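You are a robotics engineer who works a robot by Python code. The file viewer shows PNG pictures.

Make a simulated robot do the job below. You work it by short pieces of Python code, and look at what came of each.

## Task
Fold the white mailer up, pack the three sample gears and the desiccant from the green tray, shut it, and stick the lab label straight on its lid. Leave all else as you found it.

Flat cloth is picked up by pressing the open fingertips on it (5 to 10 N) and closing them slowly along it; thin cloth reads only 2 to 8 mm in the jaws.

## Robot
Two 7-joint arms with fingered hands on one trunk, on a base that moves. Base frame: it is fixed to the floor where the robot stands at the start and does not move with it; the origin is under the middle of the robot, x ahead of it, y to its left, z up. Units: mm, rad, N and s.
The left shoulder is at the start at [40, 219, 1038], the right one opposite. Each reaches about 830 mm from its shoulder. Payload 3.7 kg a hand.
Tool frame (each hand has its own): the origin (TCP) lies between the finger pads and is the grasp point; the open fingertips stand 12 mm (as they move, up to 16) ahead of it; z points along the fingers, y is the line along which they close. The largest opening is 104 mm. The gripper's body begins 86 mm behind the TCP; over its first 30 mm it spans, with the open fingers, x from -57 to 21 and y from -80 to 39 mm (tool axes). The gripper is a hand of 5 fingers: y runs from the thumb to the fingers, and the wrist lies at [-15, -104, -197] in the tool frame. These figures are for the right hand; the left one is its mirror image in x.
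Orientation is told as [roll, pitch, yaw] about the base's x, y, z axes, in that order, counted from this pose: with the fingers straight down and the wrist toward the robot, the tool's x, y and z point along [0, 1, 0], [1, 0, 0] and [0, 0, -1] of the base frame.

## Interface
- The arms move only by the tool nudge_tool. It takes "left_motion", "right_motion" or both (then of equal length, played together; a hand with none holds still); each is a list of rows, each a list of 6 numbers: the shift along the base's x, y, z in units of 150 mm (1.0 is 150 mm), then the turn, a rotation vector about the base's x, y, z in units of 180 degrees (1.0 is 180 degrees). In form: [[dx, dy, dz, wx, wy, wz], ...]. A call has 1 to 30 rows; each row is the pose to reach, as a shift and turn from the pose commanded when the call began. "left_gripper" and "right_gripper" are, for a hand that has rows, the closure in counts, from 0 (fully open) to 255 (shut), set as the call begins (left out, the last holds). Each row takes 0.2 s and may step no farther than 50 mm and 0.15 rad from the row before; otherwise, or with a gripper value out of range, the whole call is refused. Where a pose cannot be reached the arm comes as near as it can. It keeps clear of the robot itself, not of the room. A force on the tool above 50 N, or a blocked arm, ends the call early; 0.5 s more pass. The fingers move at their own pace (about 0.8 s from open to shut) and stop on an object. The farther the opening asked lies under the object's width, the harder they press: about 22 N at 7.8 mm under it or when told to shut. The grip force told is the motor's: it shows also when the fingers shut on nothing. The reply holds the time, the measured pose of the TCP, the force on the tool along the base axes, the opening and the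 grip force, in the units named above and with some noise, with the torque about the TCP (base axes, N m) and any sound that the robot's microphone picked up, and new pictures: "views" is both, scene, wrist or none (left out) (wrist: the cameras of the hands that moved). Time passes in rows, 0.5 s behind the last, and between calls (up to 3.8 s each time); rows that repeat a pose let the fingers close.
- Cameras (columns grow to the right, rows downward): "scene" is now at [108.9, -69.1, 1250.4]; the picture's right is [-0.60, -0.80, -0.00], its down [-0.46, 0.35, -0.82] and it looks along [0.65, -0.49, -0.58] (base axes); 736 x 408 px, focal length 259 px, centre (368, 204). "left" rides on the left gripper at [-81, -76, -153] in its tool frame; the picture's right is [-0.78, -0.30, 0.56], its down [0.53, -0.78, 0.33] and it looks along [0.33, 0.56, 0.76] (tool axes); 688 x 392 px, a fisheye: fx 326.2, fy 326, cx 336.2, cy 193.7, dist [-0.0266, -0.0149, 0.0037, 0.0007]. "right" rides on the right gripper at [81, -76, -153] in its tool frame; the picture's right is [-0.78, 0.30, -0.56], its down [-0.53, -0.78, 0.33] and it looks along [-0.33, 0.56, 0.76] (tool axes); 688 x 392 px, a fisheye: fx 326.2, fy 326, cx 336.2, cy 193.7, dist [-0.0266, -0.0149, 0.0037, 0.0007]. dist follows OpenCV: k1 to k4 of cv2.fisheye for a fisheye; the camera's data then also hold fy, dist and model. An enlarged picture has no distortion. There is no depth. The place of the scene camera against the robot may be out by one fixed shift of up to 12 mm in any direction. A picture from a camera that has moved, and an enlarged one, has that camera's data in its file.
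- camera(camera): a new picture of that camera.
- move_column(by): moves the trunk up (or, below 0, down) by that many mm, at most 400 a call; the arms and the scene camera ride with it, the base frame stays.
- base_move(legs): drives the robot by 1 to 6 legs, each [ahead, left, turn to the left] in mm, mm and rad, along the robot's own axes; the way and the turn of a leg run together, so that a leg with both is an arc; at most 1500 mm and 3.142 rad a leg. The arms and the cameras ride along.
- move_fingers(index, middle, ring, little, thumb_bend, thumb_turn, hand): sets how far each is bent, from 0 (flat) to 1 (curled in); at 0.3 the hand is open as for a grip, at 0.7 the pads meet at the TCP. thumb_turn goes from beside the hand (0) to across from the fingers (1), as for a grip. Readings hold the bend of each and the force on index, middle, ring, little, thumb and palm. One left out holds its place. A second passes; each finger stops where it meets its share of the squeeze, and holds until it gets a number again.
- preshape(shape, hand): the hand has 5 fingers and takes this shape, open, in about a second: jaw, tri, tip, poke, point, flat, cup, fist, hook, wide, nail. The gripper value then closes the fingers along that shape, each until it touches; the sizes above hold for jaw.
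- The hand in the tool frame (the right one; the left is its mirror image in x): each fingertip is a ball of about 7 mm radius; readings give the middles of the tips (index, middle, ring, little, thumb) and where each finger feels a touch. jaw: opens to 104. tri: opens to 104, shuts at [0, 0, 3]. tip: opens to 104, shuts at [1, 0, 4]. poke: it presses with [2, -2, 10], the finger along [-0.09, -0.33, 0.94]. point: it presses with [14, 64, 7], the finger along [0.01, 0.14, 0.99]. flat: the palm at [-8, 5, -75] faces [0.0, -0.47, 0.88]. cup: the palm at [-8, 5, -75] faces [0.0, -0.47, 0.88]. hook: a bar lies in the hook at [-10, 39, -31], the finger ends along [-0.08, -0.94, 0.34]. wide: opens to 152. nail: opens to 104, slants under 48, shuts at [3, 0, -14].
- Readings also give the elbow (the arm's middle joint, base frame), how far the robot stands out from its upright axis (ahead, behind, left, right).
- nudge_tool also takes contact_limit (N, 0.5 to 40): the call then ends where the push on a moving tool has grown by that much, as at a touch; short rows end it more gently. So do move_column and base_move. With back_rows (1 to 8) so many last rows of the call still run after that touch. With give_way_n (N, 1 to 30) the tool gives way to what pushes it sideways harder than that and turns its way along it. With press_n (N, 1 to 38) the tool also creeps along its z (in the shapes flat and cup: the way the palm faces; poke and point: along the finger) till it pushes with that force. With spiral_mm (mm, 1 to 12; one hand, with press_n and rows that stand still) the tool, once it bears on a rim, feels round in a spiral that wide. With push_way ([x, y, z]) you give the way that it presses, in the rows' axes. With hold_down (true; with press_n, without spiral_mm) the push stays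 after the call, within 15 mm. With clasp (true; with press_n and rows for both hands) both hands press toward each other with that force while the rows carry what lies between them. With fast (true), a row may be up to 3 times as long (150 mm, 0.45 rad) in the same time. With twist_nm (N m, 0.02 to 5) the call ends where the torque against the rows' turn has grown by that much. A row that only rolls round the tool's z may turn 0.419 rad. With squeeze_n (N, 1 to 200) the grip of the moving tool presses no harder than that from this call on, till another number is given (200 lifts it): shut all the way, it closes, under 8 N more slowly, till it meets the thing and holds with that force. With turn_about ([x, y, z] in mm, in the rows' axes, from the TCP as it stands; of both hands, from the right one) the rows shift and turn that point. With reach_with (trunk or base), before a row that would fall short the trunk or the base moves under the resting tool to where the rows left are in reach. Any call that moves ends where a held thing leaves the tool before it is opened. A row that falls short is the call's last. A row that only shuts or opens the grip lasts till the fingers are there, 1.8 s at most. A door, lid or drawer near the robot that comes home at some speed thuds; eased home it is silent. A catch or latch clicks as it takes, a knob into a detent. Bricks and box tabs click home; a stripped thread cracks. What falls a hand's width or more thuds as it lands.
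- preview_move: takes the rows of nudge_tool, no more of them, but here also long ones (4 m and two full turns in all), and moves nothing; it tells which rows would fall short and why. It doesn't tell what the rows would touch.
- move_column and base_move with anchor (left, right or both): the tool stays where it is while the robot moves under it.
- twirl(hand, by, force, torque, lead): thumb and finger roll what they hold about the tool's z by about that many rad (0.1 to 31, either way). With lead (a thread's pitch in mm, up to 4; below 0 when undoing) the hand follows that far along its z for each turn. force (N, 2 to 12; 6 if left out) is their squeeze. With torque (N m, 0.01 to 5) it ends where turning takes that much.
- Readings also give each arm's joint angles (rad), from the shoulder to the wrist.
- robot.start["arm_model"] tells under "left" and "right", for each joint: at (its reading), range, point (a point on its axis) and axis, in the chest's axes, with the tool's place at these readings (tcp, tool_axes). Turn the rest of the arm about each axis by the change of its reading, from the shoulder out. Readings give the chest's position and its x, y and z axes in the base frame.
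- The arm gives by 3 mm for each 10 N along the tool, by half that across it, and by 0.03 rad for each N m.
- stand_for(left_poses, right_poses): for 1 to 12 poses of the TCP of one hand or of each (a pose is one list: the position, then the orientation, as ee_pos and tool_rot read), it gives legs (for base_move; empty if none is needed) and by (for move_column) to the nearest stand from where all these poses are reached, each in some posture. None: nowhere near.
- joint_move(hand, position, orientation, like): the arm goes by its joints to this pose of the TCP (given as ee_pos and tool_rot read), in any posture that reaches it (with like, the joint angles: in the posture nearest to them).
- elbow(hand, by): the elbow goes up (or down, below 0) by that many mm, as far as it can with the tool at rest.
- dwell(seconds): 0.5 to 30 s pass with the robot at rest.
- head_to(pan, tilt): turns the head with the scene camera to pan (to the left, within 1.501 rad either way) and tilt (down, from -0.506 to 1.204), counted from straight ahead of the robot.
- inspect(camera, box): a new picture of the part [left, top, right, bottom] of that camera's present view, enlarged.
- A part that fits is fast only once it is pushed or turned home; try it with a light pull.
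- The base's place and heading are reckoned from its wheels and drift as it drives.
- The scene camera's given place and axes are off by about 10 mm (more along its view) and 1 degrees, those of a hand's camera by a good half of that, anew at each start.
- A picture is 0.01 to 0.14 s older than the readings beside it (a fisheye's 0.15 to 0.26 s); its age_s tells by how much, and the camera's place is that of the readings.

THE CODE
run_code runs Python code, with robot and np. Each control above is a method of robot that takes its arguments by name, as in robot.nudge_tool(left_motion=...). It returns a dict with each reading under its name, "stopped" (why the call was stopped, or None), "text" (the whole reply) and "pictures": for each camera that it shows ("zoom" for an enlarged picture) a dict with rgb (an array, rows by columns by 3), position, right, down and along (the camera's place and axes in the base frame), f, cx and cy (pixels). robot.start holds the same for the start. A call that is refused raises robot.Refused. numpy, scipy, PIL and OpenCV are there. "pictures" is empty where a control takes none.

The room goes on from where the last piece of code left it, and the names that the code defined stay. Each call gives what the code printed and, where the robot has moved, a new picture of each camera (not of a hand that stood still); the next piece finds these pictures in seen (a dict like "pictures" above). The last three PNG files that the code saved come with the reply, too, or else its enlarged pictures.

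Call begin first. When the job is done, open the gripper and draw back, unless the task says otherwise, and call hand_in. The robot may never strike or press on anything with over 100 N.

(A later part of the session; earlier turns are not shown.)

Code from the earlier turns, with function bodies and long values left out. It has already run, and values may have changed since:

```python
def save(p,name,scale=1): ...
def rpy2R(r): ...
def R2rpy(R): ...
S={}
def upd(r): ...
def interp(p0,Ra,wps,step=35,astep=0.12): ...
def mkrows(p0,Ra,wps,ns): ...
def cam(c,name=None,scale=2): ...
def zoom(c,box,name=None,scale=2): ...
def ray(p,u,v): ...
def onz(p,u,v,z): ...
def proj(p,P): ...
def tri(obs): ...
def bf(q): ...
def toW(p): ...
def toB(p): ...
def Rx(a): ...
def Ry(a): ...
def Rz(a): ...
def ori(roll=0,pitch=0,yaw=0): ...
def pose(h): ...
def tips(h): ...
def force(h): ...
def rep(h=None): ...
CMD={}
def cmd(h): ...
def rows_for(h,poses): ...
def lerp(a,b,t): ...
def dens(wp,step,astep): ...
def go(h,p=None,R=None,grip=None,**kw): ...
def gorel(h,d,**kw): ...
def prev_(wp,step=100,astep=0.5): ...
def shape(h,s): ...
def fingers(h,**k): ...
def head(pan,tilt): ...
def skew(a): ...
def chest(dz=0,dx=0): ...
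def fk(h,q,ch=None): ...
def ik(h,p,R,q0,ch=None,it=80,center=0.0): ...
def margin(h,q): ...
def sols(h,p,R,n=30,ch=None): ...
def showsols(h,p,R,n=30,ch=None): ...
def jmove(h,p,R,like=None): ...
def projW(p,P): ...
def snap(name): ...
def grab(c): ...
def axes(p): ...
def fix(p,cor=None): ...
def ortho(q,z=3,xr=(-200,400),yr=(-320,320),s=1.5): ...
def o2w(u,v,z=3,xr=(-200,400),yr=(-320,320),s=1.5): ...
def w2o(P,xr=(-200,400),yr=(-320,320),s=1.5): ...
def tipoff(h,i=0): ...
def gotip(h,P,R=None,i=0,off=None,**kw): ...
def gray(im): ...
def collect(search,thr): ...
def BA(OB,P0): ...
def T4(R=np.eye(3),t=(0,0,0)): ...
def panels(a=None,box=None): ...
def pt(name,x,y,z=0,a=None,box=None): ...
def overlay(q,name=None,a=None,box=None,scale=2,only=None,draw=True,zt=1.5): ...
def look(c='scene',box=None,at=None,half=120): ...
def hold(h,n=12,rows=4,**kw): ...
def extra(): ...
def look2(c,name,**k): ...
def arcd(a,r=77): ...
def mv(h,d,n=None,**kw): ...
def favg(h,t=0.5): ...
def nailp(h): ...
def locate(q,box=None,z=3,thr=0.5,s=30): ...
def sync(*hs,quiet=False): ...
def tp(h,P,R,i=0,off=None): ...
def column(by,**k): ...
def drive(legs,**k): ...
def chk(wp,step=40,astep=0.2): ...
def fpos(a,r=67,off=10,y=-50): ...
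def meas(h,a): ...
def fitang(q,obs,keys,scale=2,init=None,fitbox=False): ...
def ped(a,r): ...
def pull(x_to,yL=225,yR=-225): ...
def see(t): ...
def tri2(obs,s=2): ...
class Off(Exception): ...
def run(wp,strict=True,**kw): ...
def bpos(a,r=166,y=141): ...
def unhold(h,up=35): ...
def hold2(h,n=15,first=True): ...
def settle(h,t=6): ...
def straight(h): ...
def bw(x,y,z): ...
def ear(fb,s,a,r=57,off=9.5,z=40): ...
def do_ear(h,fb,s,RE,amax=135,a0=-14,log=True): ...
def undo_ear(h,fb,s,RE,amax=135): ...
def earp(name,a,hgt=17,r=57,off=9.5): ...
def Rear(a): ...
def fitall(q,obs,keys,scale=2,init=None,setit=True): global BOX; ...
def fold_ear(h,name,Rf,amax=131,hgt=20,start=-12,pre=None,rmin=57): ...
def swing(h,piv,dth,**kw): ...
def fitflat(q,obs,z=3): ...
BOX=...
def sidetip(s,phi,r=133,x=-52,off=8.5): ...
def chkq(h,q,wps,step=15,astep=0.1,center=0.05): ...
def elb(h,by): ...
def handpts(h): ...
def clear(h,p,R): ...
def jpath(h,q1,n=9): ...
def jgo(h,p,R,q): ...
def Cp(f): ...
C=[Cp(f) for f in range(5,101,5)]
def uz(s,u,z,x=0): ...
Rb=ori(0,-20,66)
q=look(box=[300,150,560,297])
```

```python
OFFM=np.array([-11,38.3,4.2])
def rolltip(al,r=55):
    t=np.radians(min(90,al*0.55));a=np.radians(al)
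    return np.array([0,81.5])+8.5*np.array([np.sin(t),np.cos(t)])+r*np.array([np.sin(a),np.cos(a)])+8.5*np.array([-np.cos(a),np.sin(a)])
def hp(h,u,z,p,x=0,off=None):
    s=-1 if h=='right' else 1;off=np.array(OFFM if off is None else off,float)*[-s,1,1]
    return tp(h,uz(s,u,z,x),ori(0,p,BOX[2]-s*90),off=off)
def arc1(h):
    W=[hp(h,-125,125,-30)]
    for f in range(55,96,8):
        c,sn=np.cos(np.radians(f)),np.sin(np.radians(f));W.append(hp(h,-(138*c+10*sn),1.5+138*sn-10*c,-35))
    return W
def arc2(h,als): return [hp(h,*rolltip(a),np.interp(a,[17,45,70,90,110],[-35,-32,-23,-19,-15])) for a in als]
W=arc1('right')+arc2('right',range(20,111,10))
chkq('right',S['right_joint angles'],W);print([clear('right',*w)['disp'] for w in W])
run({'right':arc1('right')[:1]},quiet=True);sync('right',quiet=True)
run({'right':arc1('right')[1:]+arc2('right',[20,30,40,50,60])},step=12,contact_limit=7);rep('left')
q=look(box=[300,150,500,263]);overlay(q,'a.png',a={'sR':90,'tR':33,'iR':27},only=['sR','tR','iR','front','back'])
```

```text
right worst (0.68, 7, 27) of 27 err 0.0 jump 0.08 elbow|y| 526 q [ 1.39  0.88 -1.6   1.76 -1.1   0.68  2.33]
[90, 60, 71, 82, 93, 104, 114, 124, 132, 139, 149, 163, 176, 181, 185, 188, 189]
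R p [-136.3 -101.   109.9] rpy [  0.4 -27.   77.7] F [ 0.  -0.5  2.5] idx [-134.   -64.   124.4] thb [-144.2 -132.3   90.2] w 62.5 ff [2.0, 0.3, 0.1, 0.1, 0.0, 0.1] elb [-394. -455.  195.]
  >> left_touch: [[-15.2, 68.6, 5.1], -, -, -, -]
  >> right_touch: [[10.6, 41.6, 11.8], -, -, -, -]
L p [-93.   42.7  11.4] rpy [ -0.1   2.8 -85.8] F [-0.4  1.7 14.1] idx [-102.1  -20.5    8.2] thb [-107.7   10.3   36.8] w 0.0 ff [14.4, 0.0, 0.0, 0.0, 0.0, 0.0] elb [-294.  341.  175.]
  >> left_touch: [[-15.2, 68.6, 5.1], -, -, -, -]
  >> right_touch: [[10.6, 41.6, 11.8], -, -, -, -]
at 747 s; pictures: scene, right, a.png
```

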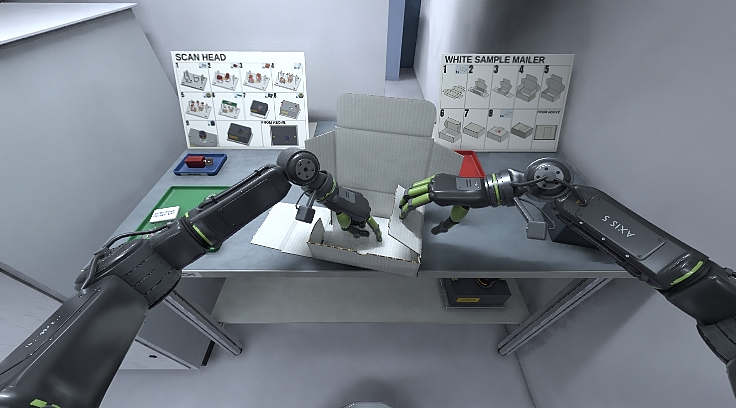

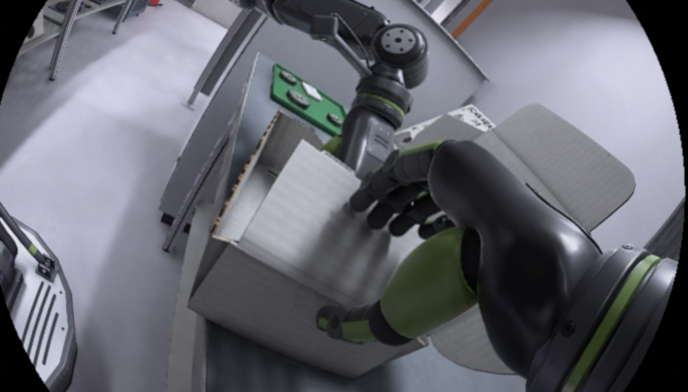

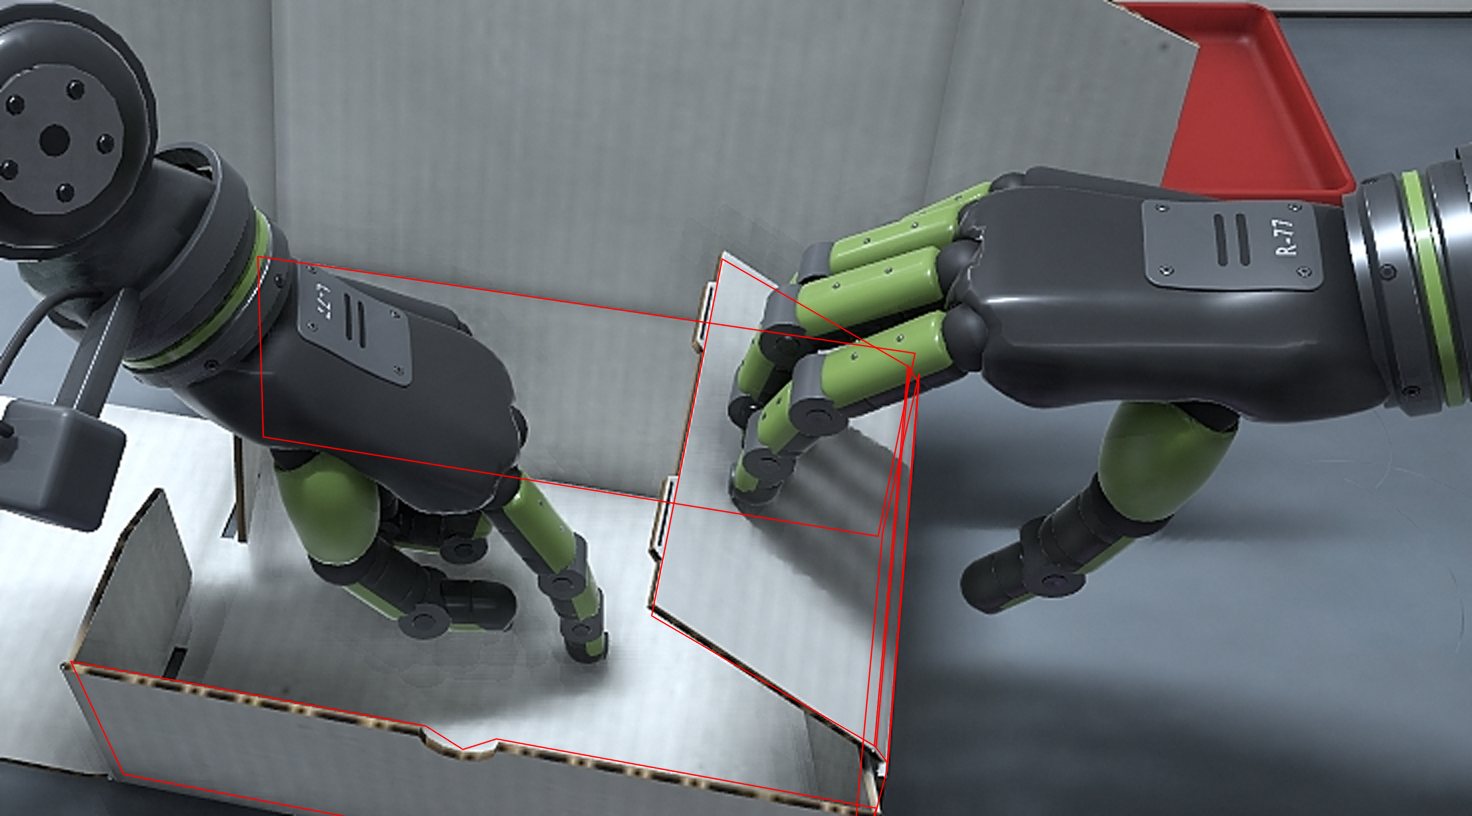

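```python
run({'right':arc2('right',[70,80,90,100,110])},step=12,contact_limit=7);rep('left')
q=look(box=[320,180,480,270]);overlay(q,'a.png',a={'sR':90,'tR':60,'iR':50},only=['sR','tR','iR','front','back'])
q2=look('right',at=uz(-1,5,80,-60),half=130);overlay(q2,'b.png',a={'sR':90,'tR':60,'iR':50},only=['sR','tR','iR','front','eFR'])
```

```text
R p [-133.2  -90.    72.1] rpy [  0.1 -15.6  77.7] F [ 0.2 -0.8  5.4] idx [-131.2  -52.9   78.7] thb [-141.8 -124.5   59.1] w 62.0 ff [0.2, 5.2, 0.0, 0.0, 0.1, 0.0] elb [-367. -440.  195.]
  >> left_touch: [[-15.1, 67.9, 5.2], -, -, -, -]
  >> right_touch: [-, [-10.9, 38.0, 11.9], -, -, -]
L p [-93.1  42.1  11.4] rpy [ -0.1   2.8 -85.7] F [-0.2  0.6 14.9] idx [-102.1  -21.1    8.2] thb [-107.7    9.6   36.7] w 96.0 ff [14.1, 0.0, 0.0, 0.0, 0.1, 0.0] elb [-292.  343.  175.]
  >> left_touch: [[-15.1, 67.9, 5.2], -, -, -, -]
  >> right_touch: [-, [-10.9, 38.0, 11.9], -, -, -]
at 749 s; pictures: scene, right, left, a.png, b.png
```

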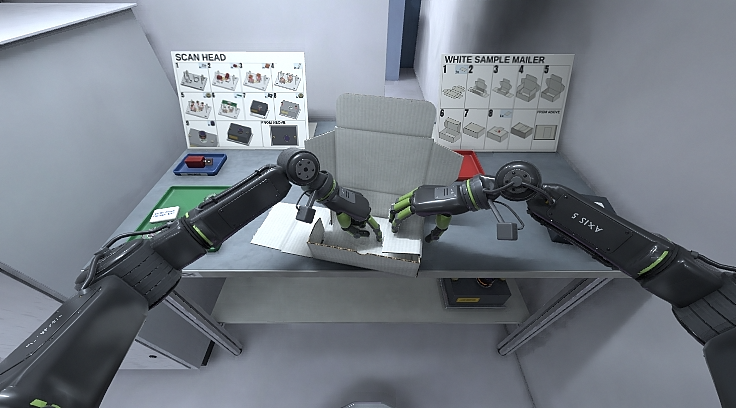

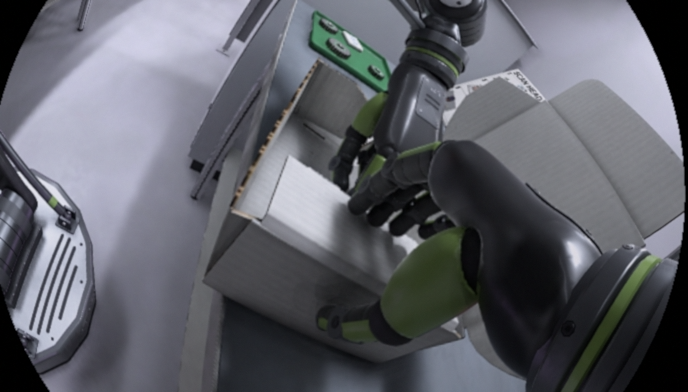

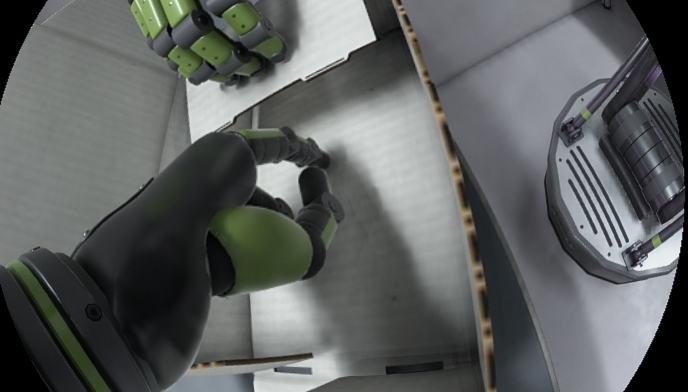

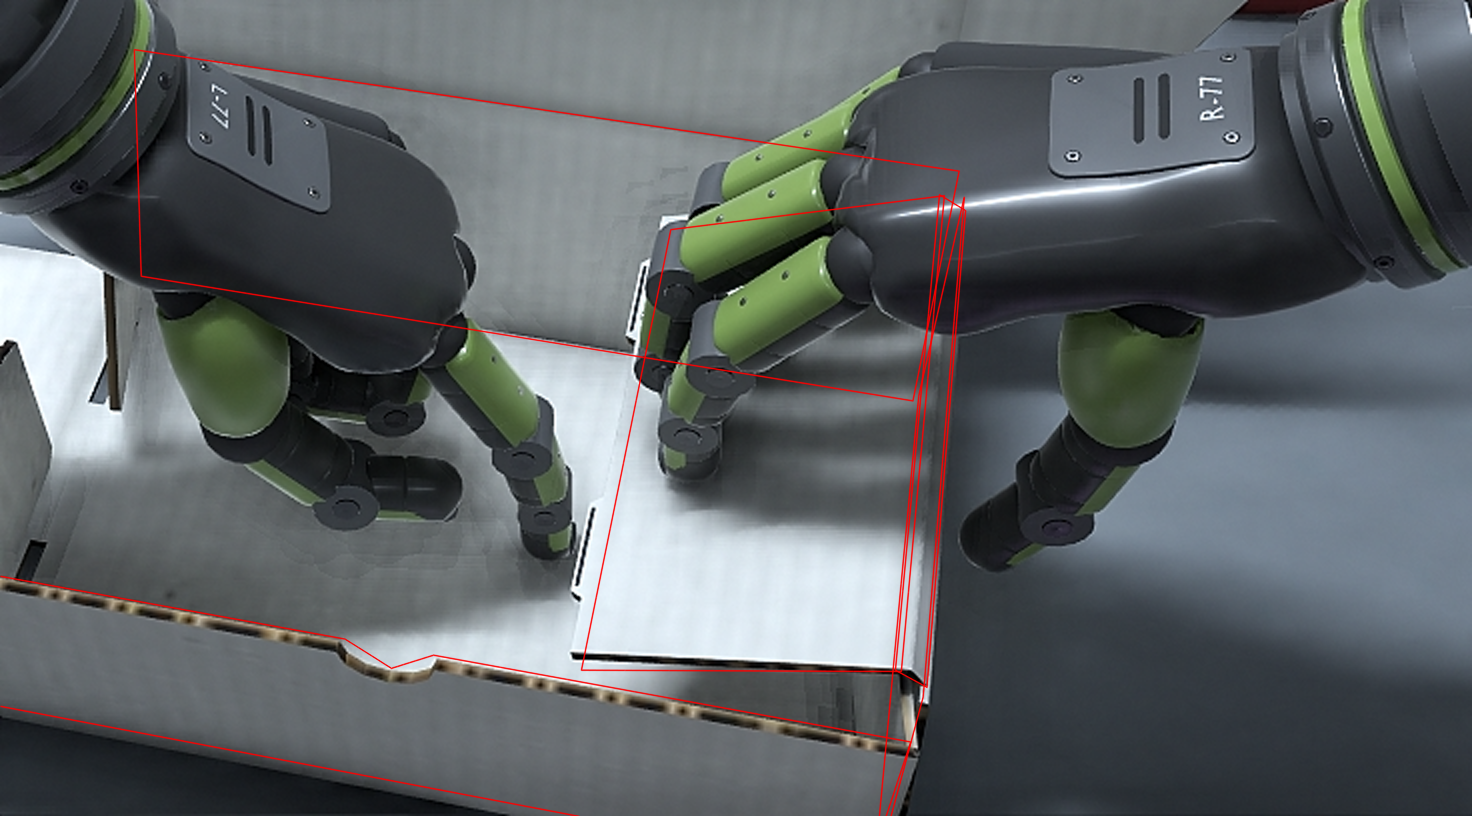

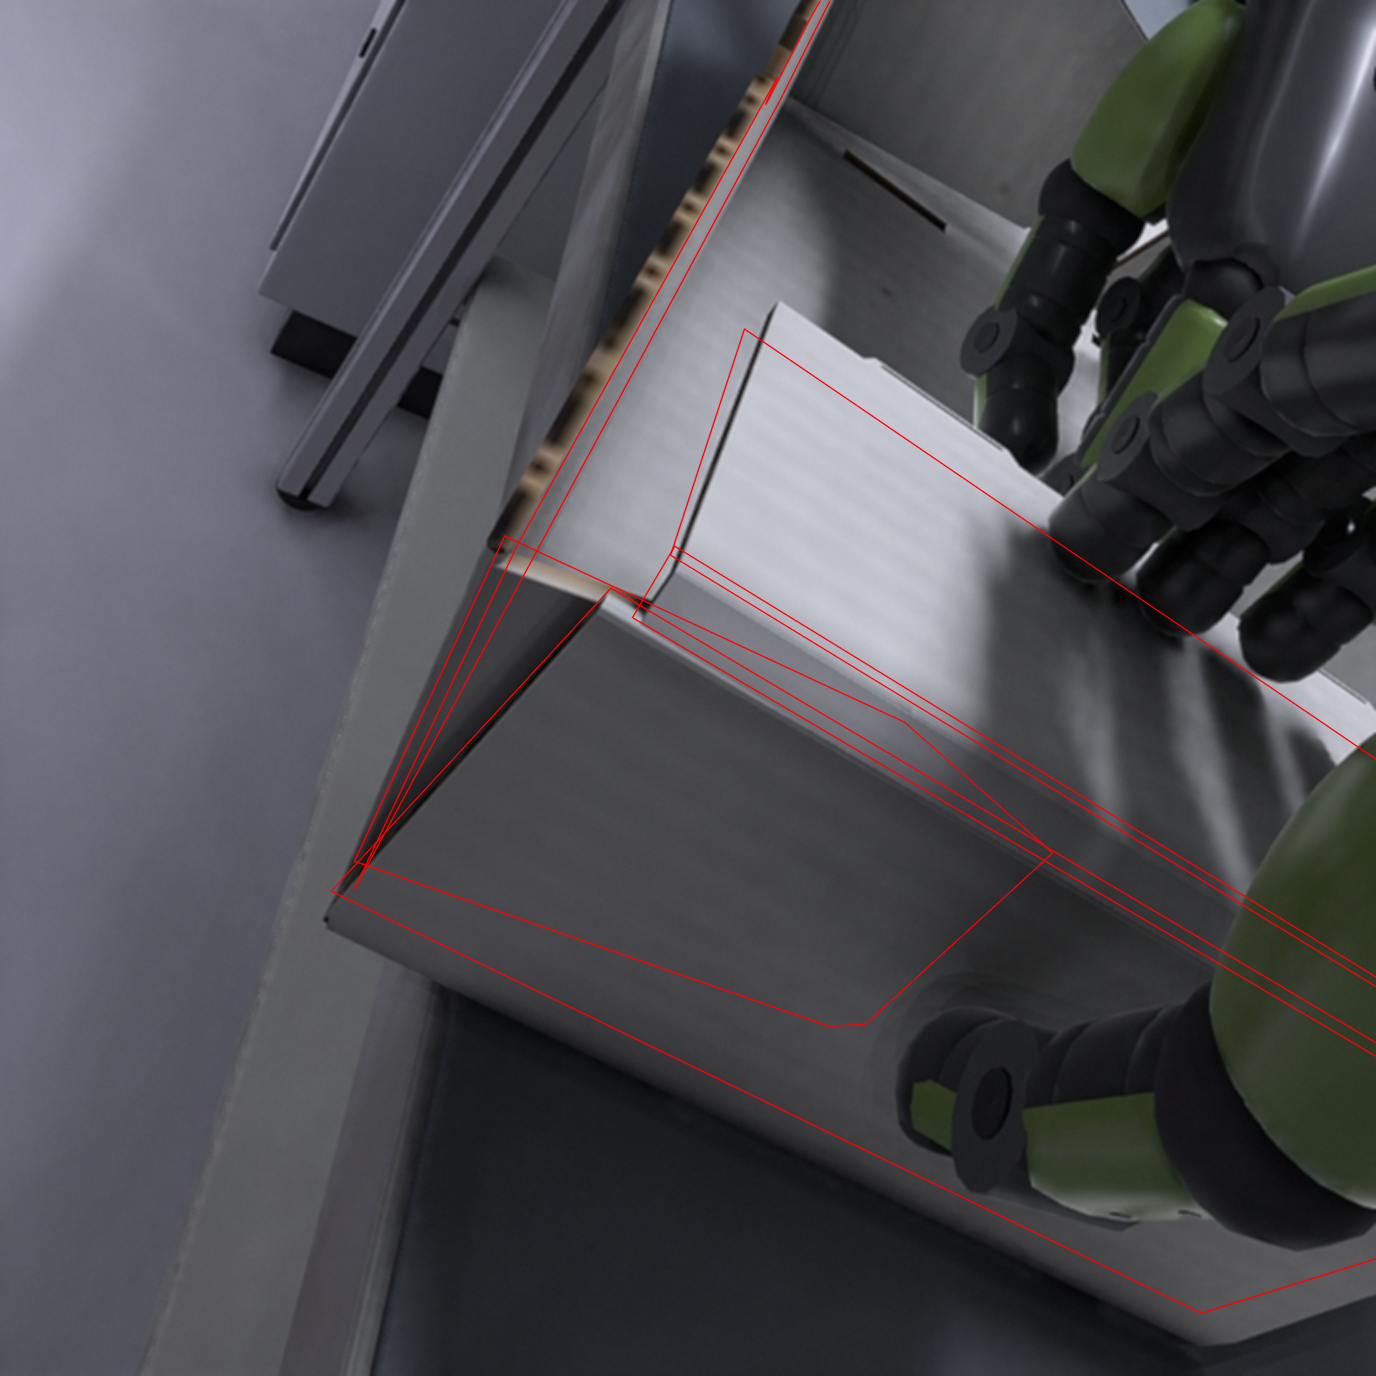

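```python
def rollstep(h,al,ut=-10,sq=12,x=0):
    r=np.interp(al,[120,180],[55,46]);u,z=rolltip(al,r);p=np.interp(al,[110,135,150,180],[-15,-3,2,4])
    D=(u-ut)/np.cos(np.radians(p));c=int(np.clip((119-D)/0.408,0,255))
    w=hp(h,u,z,p,x,off=[-11,D/2,4.2])
    run({h:[w,w]},step=15,quiet=True,squeeze_n=sq,**{('lg' if h=='left' else 'rg'):c})
    s=-1 if h=='right' else 1
    T=(tips(h)-[BOX[0],BOX[1],0])@Rz(BOX[2]);print(al,'c',c,'want',np.round([u,z],1),'mid',np.round([117-s*T[1,1],T[1,2]],1),'thb',np.round([117-s*T[4,1],T[4,2]],1),'F',force(h).round(1),S[h+'_finger forces'],S['stopped'],[l for l in S['text'].split('\n') if 'sound' in l.lower() or 'click' in l.lower()])
for al in (120,130,140):
    rollstep('right',al)
    if np.linalg.norm(force('right'))>14: break
rep('left')
q=look(box=[320,180,480,270]);overlay(q,'a.png',a={'sR':90,'tR':77,'iR':63},only=['sR','tR','iR','front','back'])
q2=look('right',at=uz(-1,5,80,-60),half=130);overlay(q2,'b.png',a={'sR':90,'tR':77,'iR':63},only=['sR','tR','iR','front'],scale=1)
```

```text
120 c 118 want [59.6 64.8] mid [56.7 64.3] thb [-13.6  53.5] F [-0.  -0.1  1.5] [0.2, 1.0, 0.1, 0.1, 0.0, 0.0] None []
130 c 132 want [54.5 56.3] mid [53.5 58.9] thb [-13.3  52.9] F [0.2 1.5 0.8] [0.7, 1.1, 0.0, 0.0, 0.0, 0.0] None []
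140 c 148 want [48.2 49. ] mid [49.7 51. ] thb [-10.4  50.4] F [-0.6  1.8  3.6] [2.9, 2.0, 1.0, 0.0, 2.3, 0.1] None []
L p [-95.   41.5  11.3] rpy [ -0.1   2.7 -85.6] F [ 0.6 -0.4 13.9] idx [-105.2  -22.     9.2] thb [-109.6    9.1   36.7] w 96.0 ff [14.2, 0.0, 0.1, 0.1, 0.0, 0.0] elb [-295.  341.  174.]
  >> left_touch: [[-14.9, 68.1, 4.4], -, -, -, -]
  >> right_touch: [[6.1, 27.5, 7.2], [-10.9, 29.8, 12.3], [-29.4, 25.2, 5.7], -, [-0.1, -21.9, 3.3]]
at 752 s; pictures: scene, right, a.png, b.png
```

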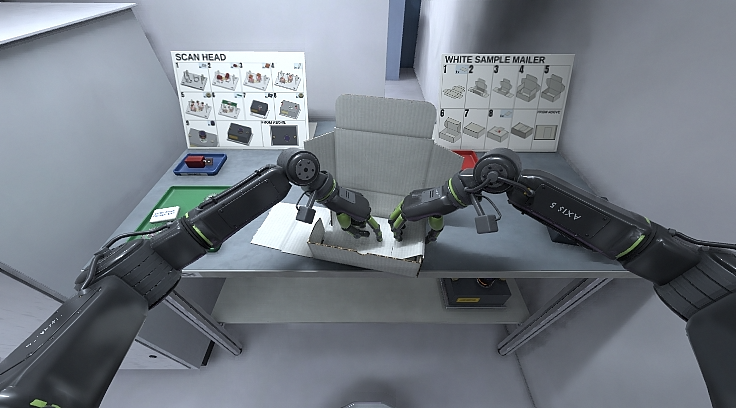

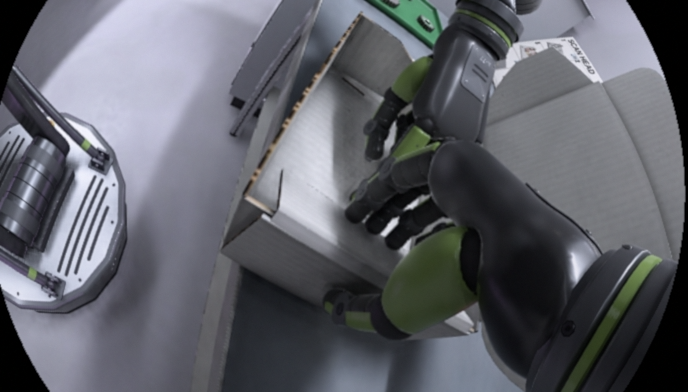

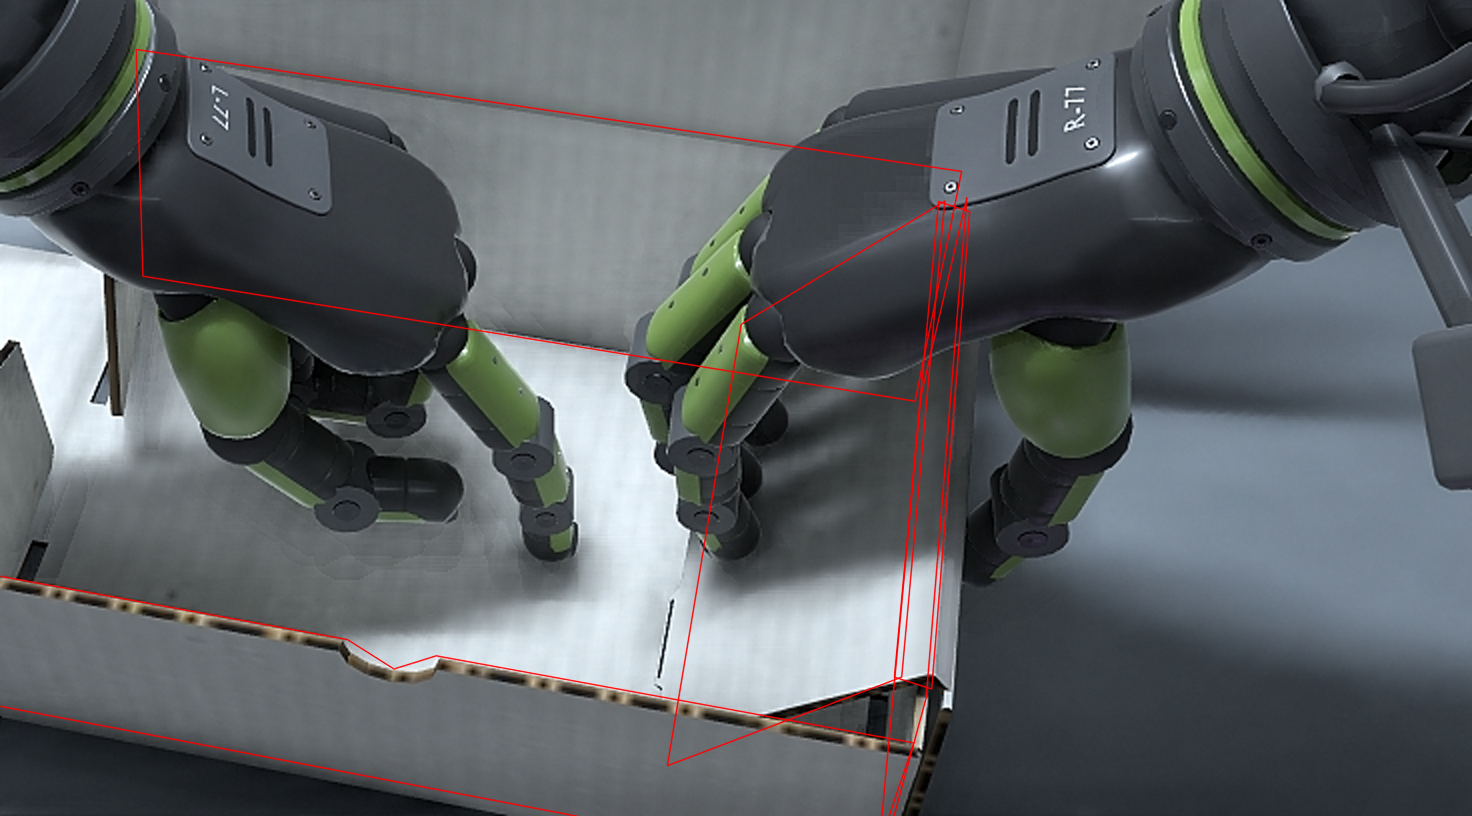

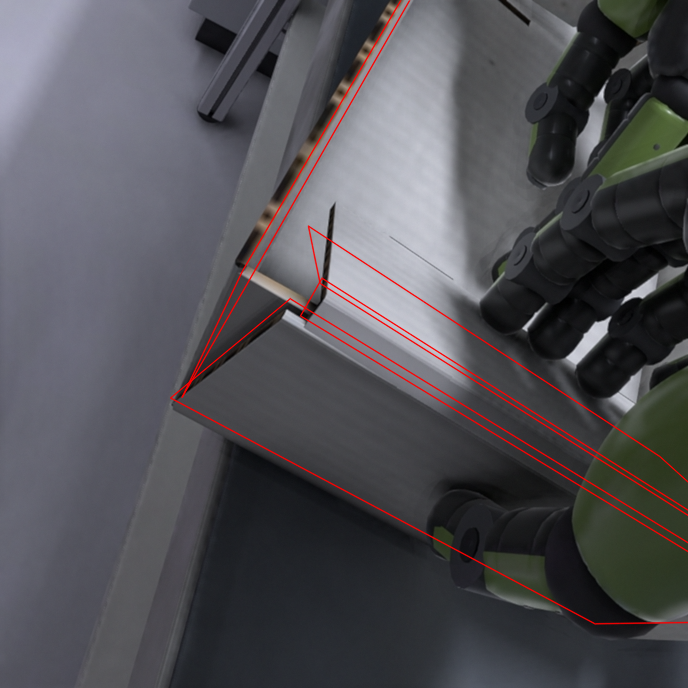

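```python
for al in (148,156,164,172):
    rollstep('right',al,ut=-9)
    if np.linalg.norm(force('right'))>14: break
rep('left')
print(S['text'][-600:])
q=look(box=[320,180,480,270]);overlay(q,'a.png',a={'sR':90,'tR':90,'iR':82},only=['sR','tR','iR','front','back'])
q2=look('left',at=uz(-1,5,40,0),half=110);overlay(q2,'b.png',a={'sR':90,'tR':90,'iR':82},only=['iR','base'],scale=1.5)
```

```text
148 c 165 want [42.5 44.2] mid [48.  48.7] thb [-10.8  50.3] F [-0.6  2.4  7.6] [2.6, 4.5, 1.9, 0.0, 2.4, 0.0] None []
156 c 180 want [36.4 40.3] mid [47.6 48.5] thb [-11.2  50. ] F [-0.4  4.4 12. ] [3.9, 5.8, 3.2, 0.0, 1.8, 0.0] None []
!! off right 10.1 0.029
164 c 195 want [30.  37.3] mid [48.  47.4] thb [-11.5  49.5] F [-0.8  7.7 16.5] [5.4, 7.6, 3.5, 0.0, 1.1, 0.0] None []
L p [-95.3  42.8  11.2] rpy [ -0.1   2.6 -85.5] F [ 0.1 -0.8 14.5] idx [-104.5  -20.2    8.6] thb [-109.9   10.3   36.6] w 0.0 ff [14.4, 0.0, 0.0, 0.0, 0.0, 0.0] elb [-294.  341.  174.]
  >> left_touch: [[-14.6, 68.2, 6.0], -, -, -, -]
  >> right_touch: [[5.8, 26.8, 7.5], [-9.5, 31.5, 10.6], [-29.3, 27.6, 6.8], -, [0.1, -19.3, 2.1]]
8.5, 0.4], [-42.2, 28.2, -11.2], [0.4, -26.4, 2.9]]
right_touch: [[5.8, 26.8, 7.5], [-9.5, 31.5, 10.6], [-29.3, 27.6, 6.8], -, [0.1, -19.3, 2.1]]
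right_joint angles: [1.138, 0.735, -1.185, 1.747, -1.599, 1.145, 2.653]
right_elbow: [318.6, -323.5, 1038.2]
right joints allow a turn about the tool's z of: [0.175, -5.76]
trunk travel left (down, up): [-374.0, 98.0]
robot x, y, heading: [10.8, 65.2, 0.096]
stands out: [567.0, 362.0, 421.0, 492.0]
chest position: [9.2, 66.1, 1134.3]
chest axes: [[0.9952, 0.0974, 0.0005], [-0.0974, 0.9952, -0.001], [-0.0006, 0.0009, 1.0]]
head pan, tilt: [0.0, 0.799]
at 755 s; pictures: scene, right, left, a.png, b.png
```

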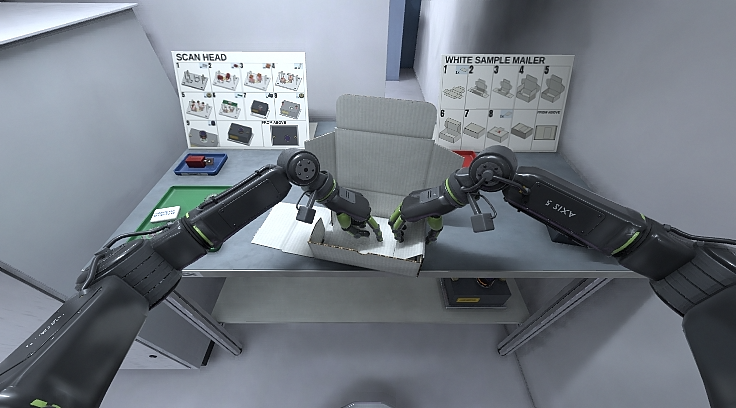

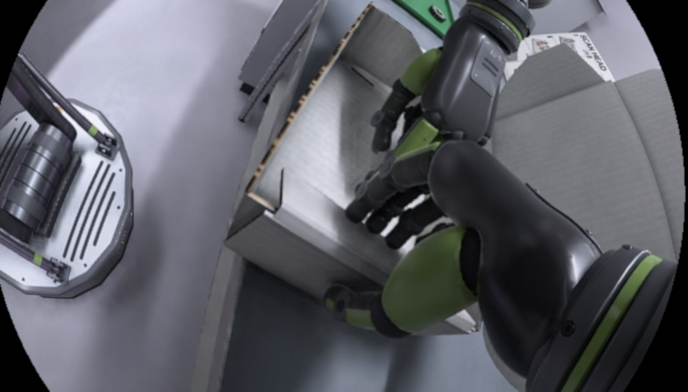

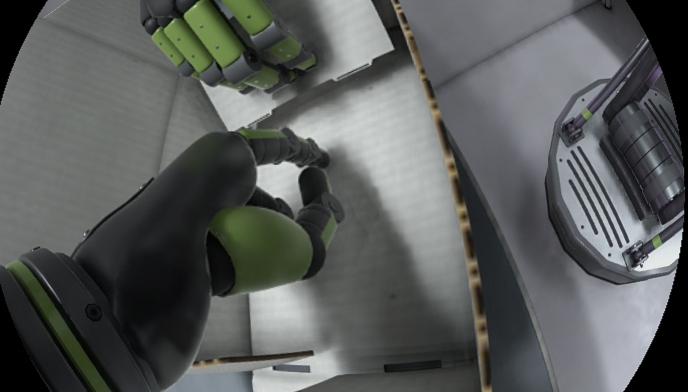

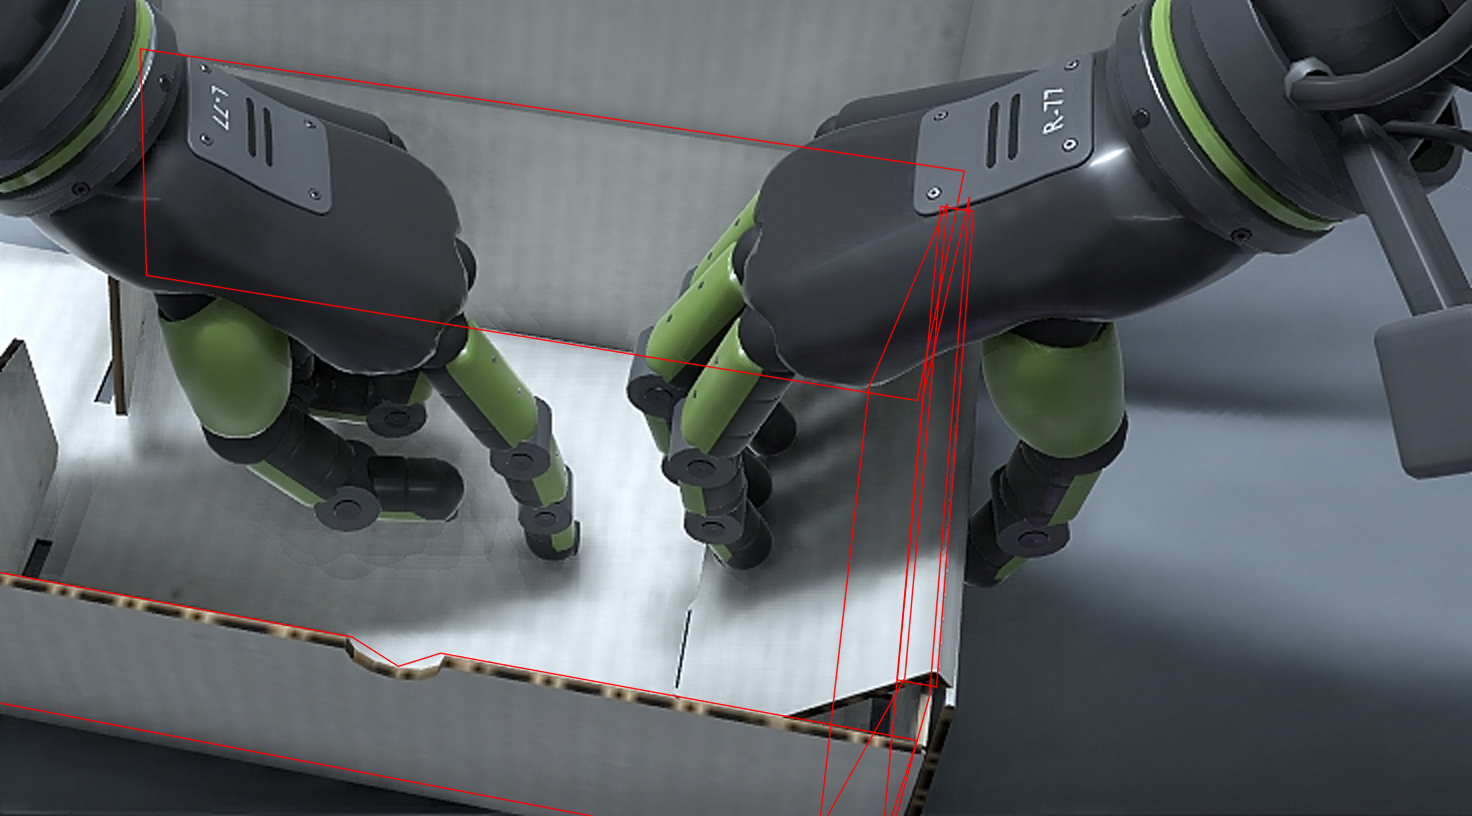

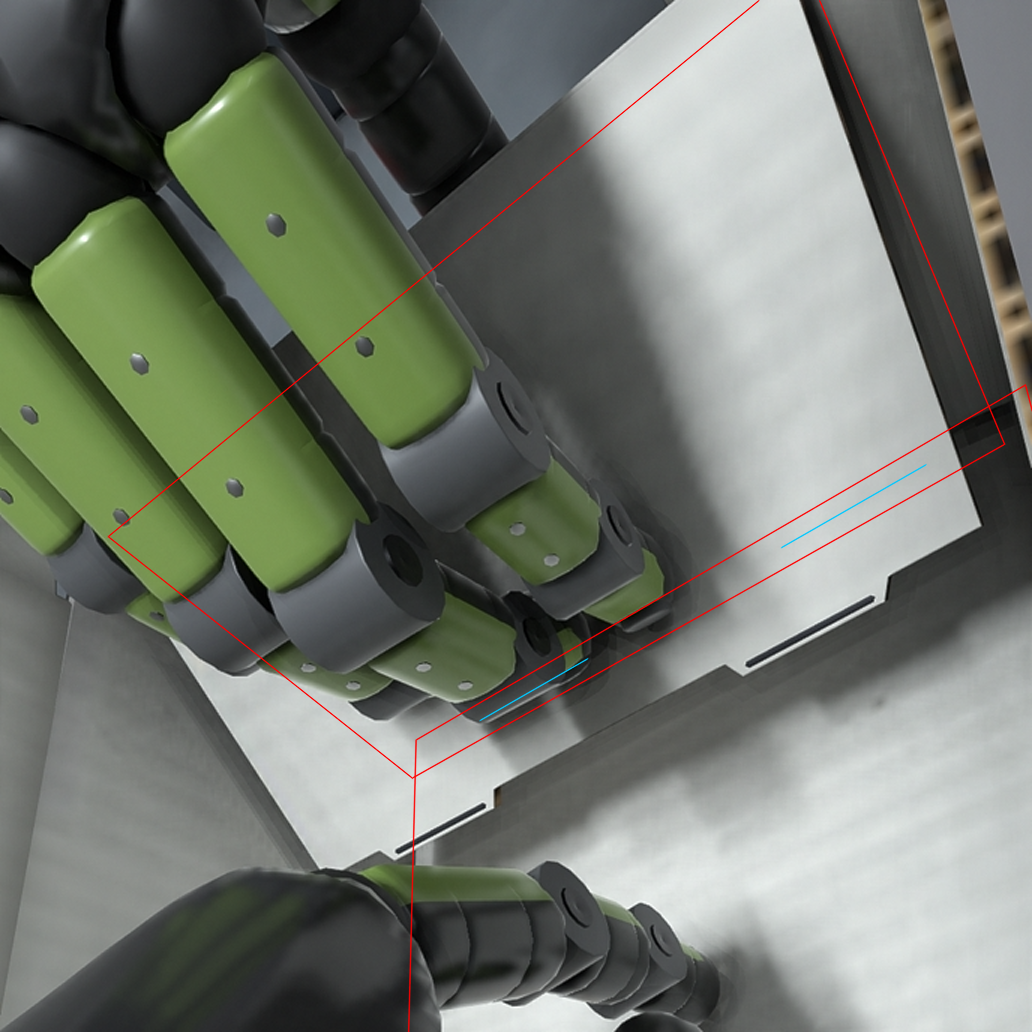

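```python
rollstep('right',146,ut=-9)
q=look(box=[398,240,438,275]);overlay(q,'a.png',draw=False,scale=1.5)
q2=look('right',at=uz(-1,5,80,-75),half=50);overlay(q2,'b.png',draw=False,scale=1.5)
q3=look('right',at=uz(-1,0,80,80),half=50);overlay(q3,'c.png',draw=False,scale=1.2)
```

```text
146 c 161 want [44.  45.3] mid [48.  48.6] thb [-10.6  48.6] F [-0.1  4.4 17.5] [6.4, 6.0, 3.3, 0.0, 2.0, 0.0] None []
at 756 s; pictures: scene, left, a.png, b.png, c.png
```

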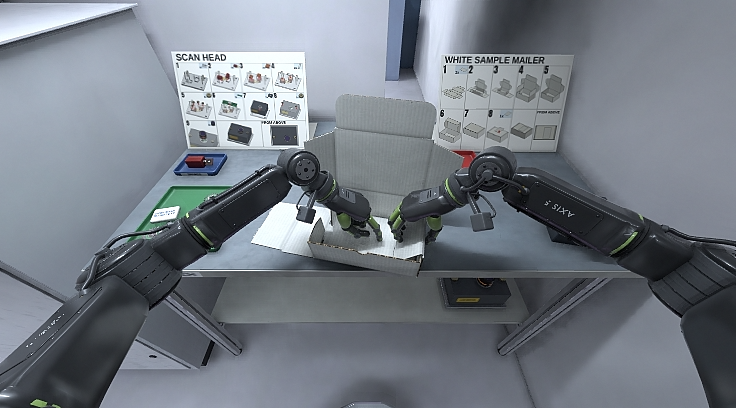

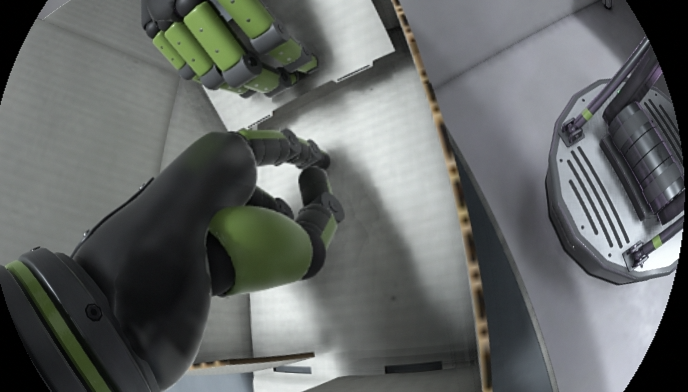

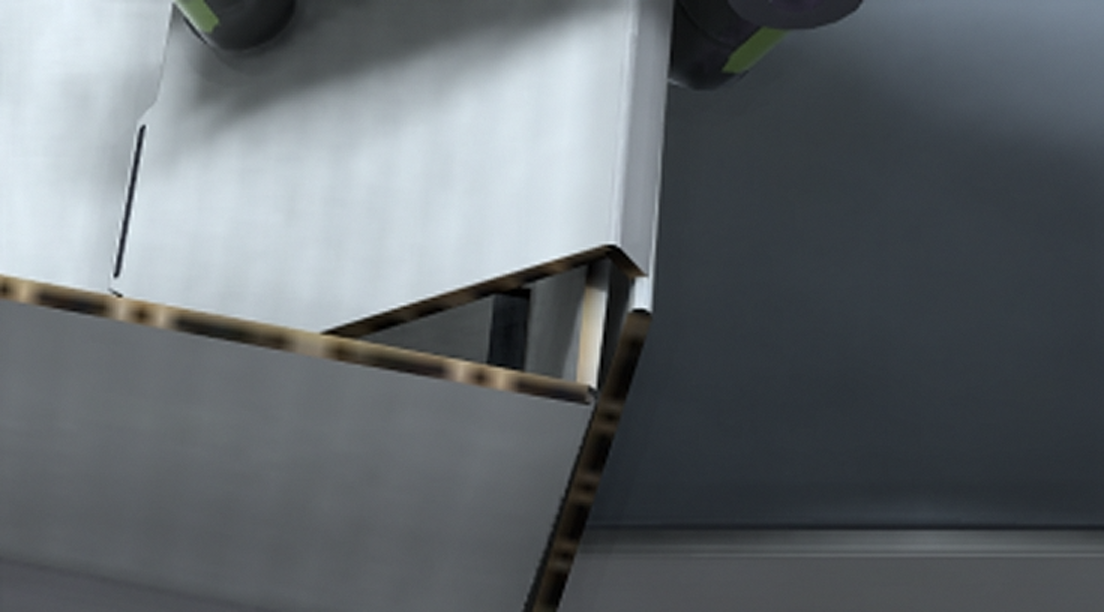

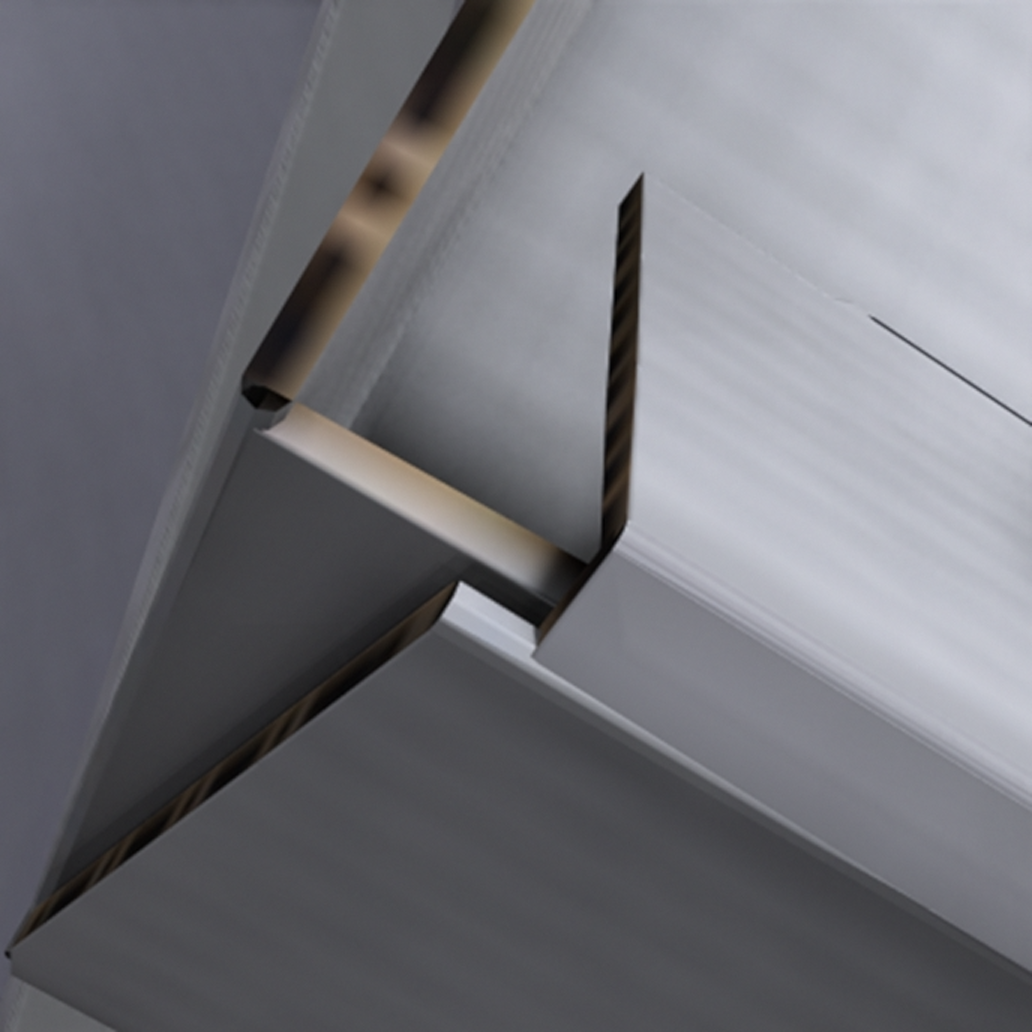

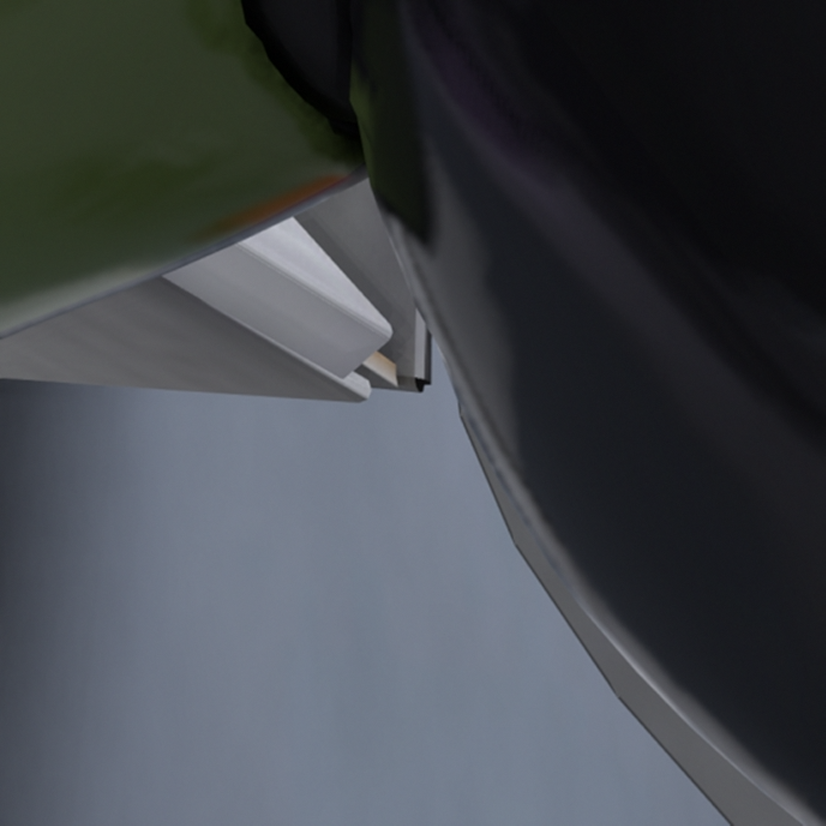

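```python
def uzrep(h):
    s=-1 if h=='right' else 1
    T=(tips(h)-[BOX[0],BOX[1],0])@Rz(BOX[2]);print(h,'mid',np.round([T[1,0],117-s*T[1,1],T[1,2]],1),'thb',np.round([T[4,0],117-s*T[4,1],T[4,2]],1),'F',force(h).round(1),S[h+'_finger forces'],S['stopped'])
CMD.pop('right',None)
mv('right',[0,0,9],n=3,quiet=True,rg=150);CMD.pop('right',None);uzrep('right')
top=pt('tuck',72,60);print(top)
for pit,yaw in((15,-30),(0,-30),(-10,-30),(0,-60)):
    R=ori(0,pit,yaw)
    W=[tp('left',bw(4,-10,140),cmd('left')[1]),tp('left',bw(-20,60,330),R),tp('left',top+[20,0,30],R),tp('left',top+[20,0,-15],R),tp('left',top+[-130,28,-15],R)]
    print(pit,yaw,end=' ');chk({'left':W})
```

```text
right mid [-0.9 47.4 49. ] thb [-11.6 -10.7  51. ] F [1.4 5.8 6.6] [4.3, 3.4, 1.7, 0.0, 0.8, 0.0] None
[ 35.026  31.492 295.586]
15 -30 left min margin,joint,row (np.float64(0.4), 6, 14, 21) err 0.0 elbow|y| 393 q [ 2.02  0.62 -1.52  1.69  1.76 -1.51  0.61]
0 -30 left min margin,joint,row (np.float64(0.54), 4, 20, 21) err 0.0 elbow|y| 431 q [ 1.89  0.78 -1.4   1.97  1.51 -1.36  0.74]
-10 -30 left min margin,joint,row (np.float64(0.38), 4, 19, 20) err 0.0 elbow|y| 452 q [ 1.76  0.87 -1.31  2.13  1.31 -1.27  0.83]
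0 -60 left min margin,joint,row (np.float64(0.52), 6, 14, 21) err 0.0 elbow|y| 431 q [ 1.7   0.77 -1.22  1.71  1.77 -1.36 -0.04]
at 757 s; pictures: scene, left
```

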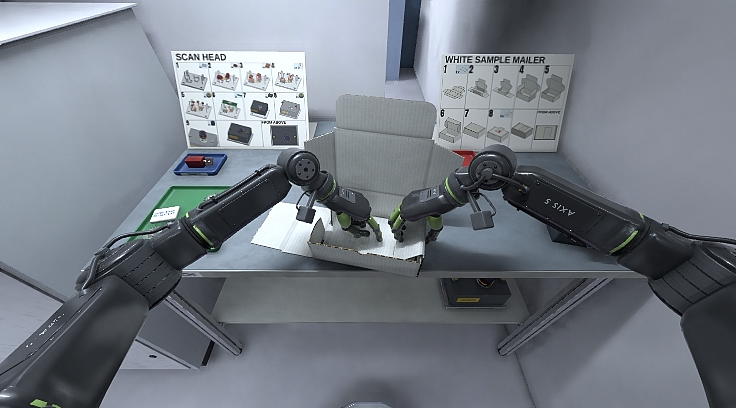

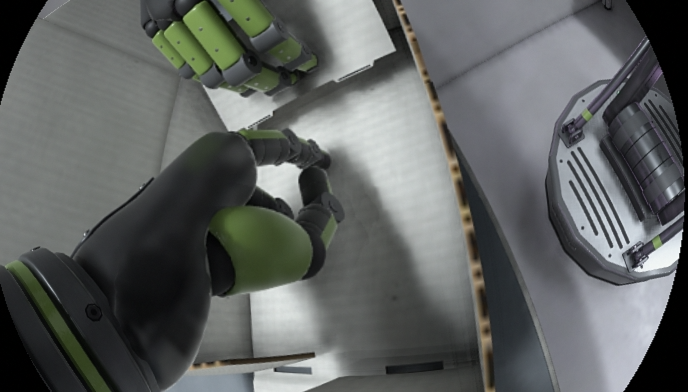

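```python
p,R=cmd('right')
run({'right':[(p+[0,0,6],R),(p+[0,0,6]+Rz(BOX[2])@[-18,0,0],R)]},step=5,quiet=True,rg=135);CMD.pop('right',None);uzrep('right')
unhold('left',30)
RLh=ori(0,10,-30)
run({'left':[tp('left',bw(-15,-5,140),cmd('left')[1]),tp('left',bw(-25,60,330),RLh),tp('left',top+[22,-5,35],RLh)]},quiet=True);sync('left',quiet=True)
gotip('left',top+[22,-5,-14],contact_limit=3,step=10)
uzrep('right')
q=look(box=[240,40,520,290]);overlay(q,'a.png',a={'sR':88,'tR':55,'iR':70})
```

```text
right mid [-18.1  45.3  50.4] thb [-29.3 -18.3  55.3] F [1.7 2.3 1.4] [2.1, 0.4, 0.6, 0.0, 0.0, 0.0] None
!! off left 10.1 0.045
L p [-94.2  43.6  32.2] rpy [  0.    5.  -85.7] F [0.3 0.4 0.1] idx [-103.   -20.    26.5] thb [-108.8   10.2   56.3] w 0.0 ff [0.0, 0.0, 0.0, 0.0, 0.0, 0.0] elb [-290.  341.  186.]
  >> right_touch: [-, [-13.5, 30.6, 11.7], -, -, -]
L p [  9.1  69.3 291. ] rpy [  0.2  10.  -29.9] F [ 0.5  0.5 -0.4] idx [ 56.2  26.6 279.8] thb [ 30.2  37.4 312.1] w 0.0 ff [0.0, 0.1, 0.0, 0.0, 0.1, 0.0] elb [-252.  287.  383.]
  >> right_touch: [-, [-13.7, 30.0, 10.7], -, -, -]
right mid [-16.4  42.8  49.2] thb [-27.7 -18.2  54.2] F [0.5 1.6 0. ] [0.1, 0.7, 0.0, 0.1, 0.0, 0.0] None
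at 769 s; pictures: scene, right, left, a.png
```

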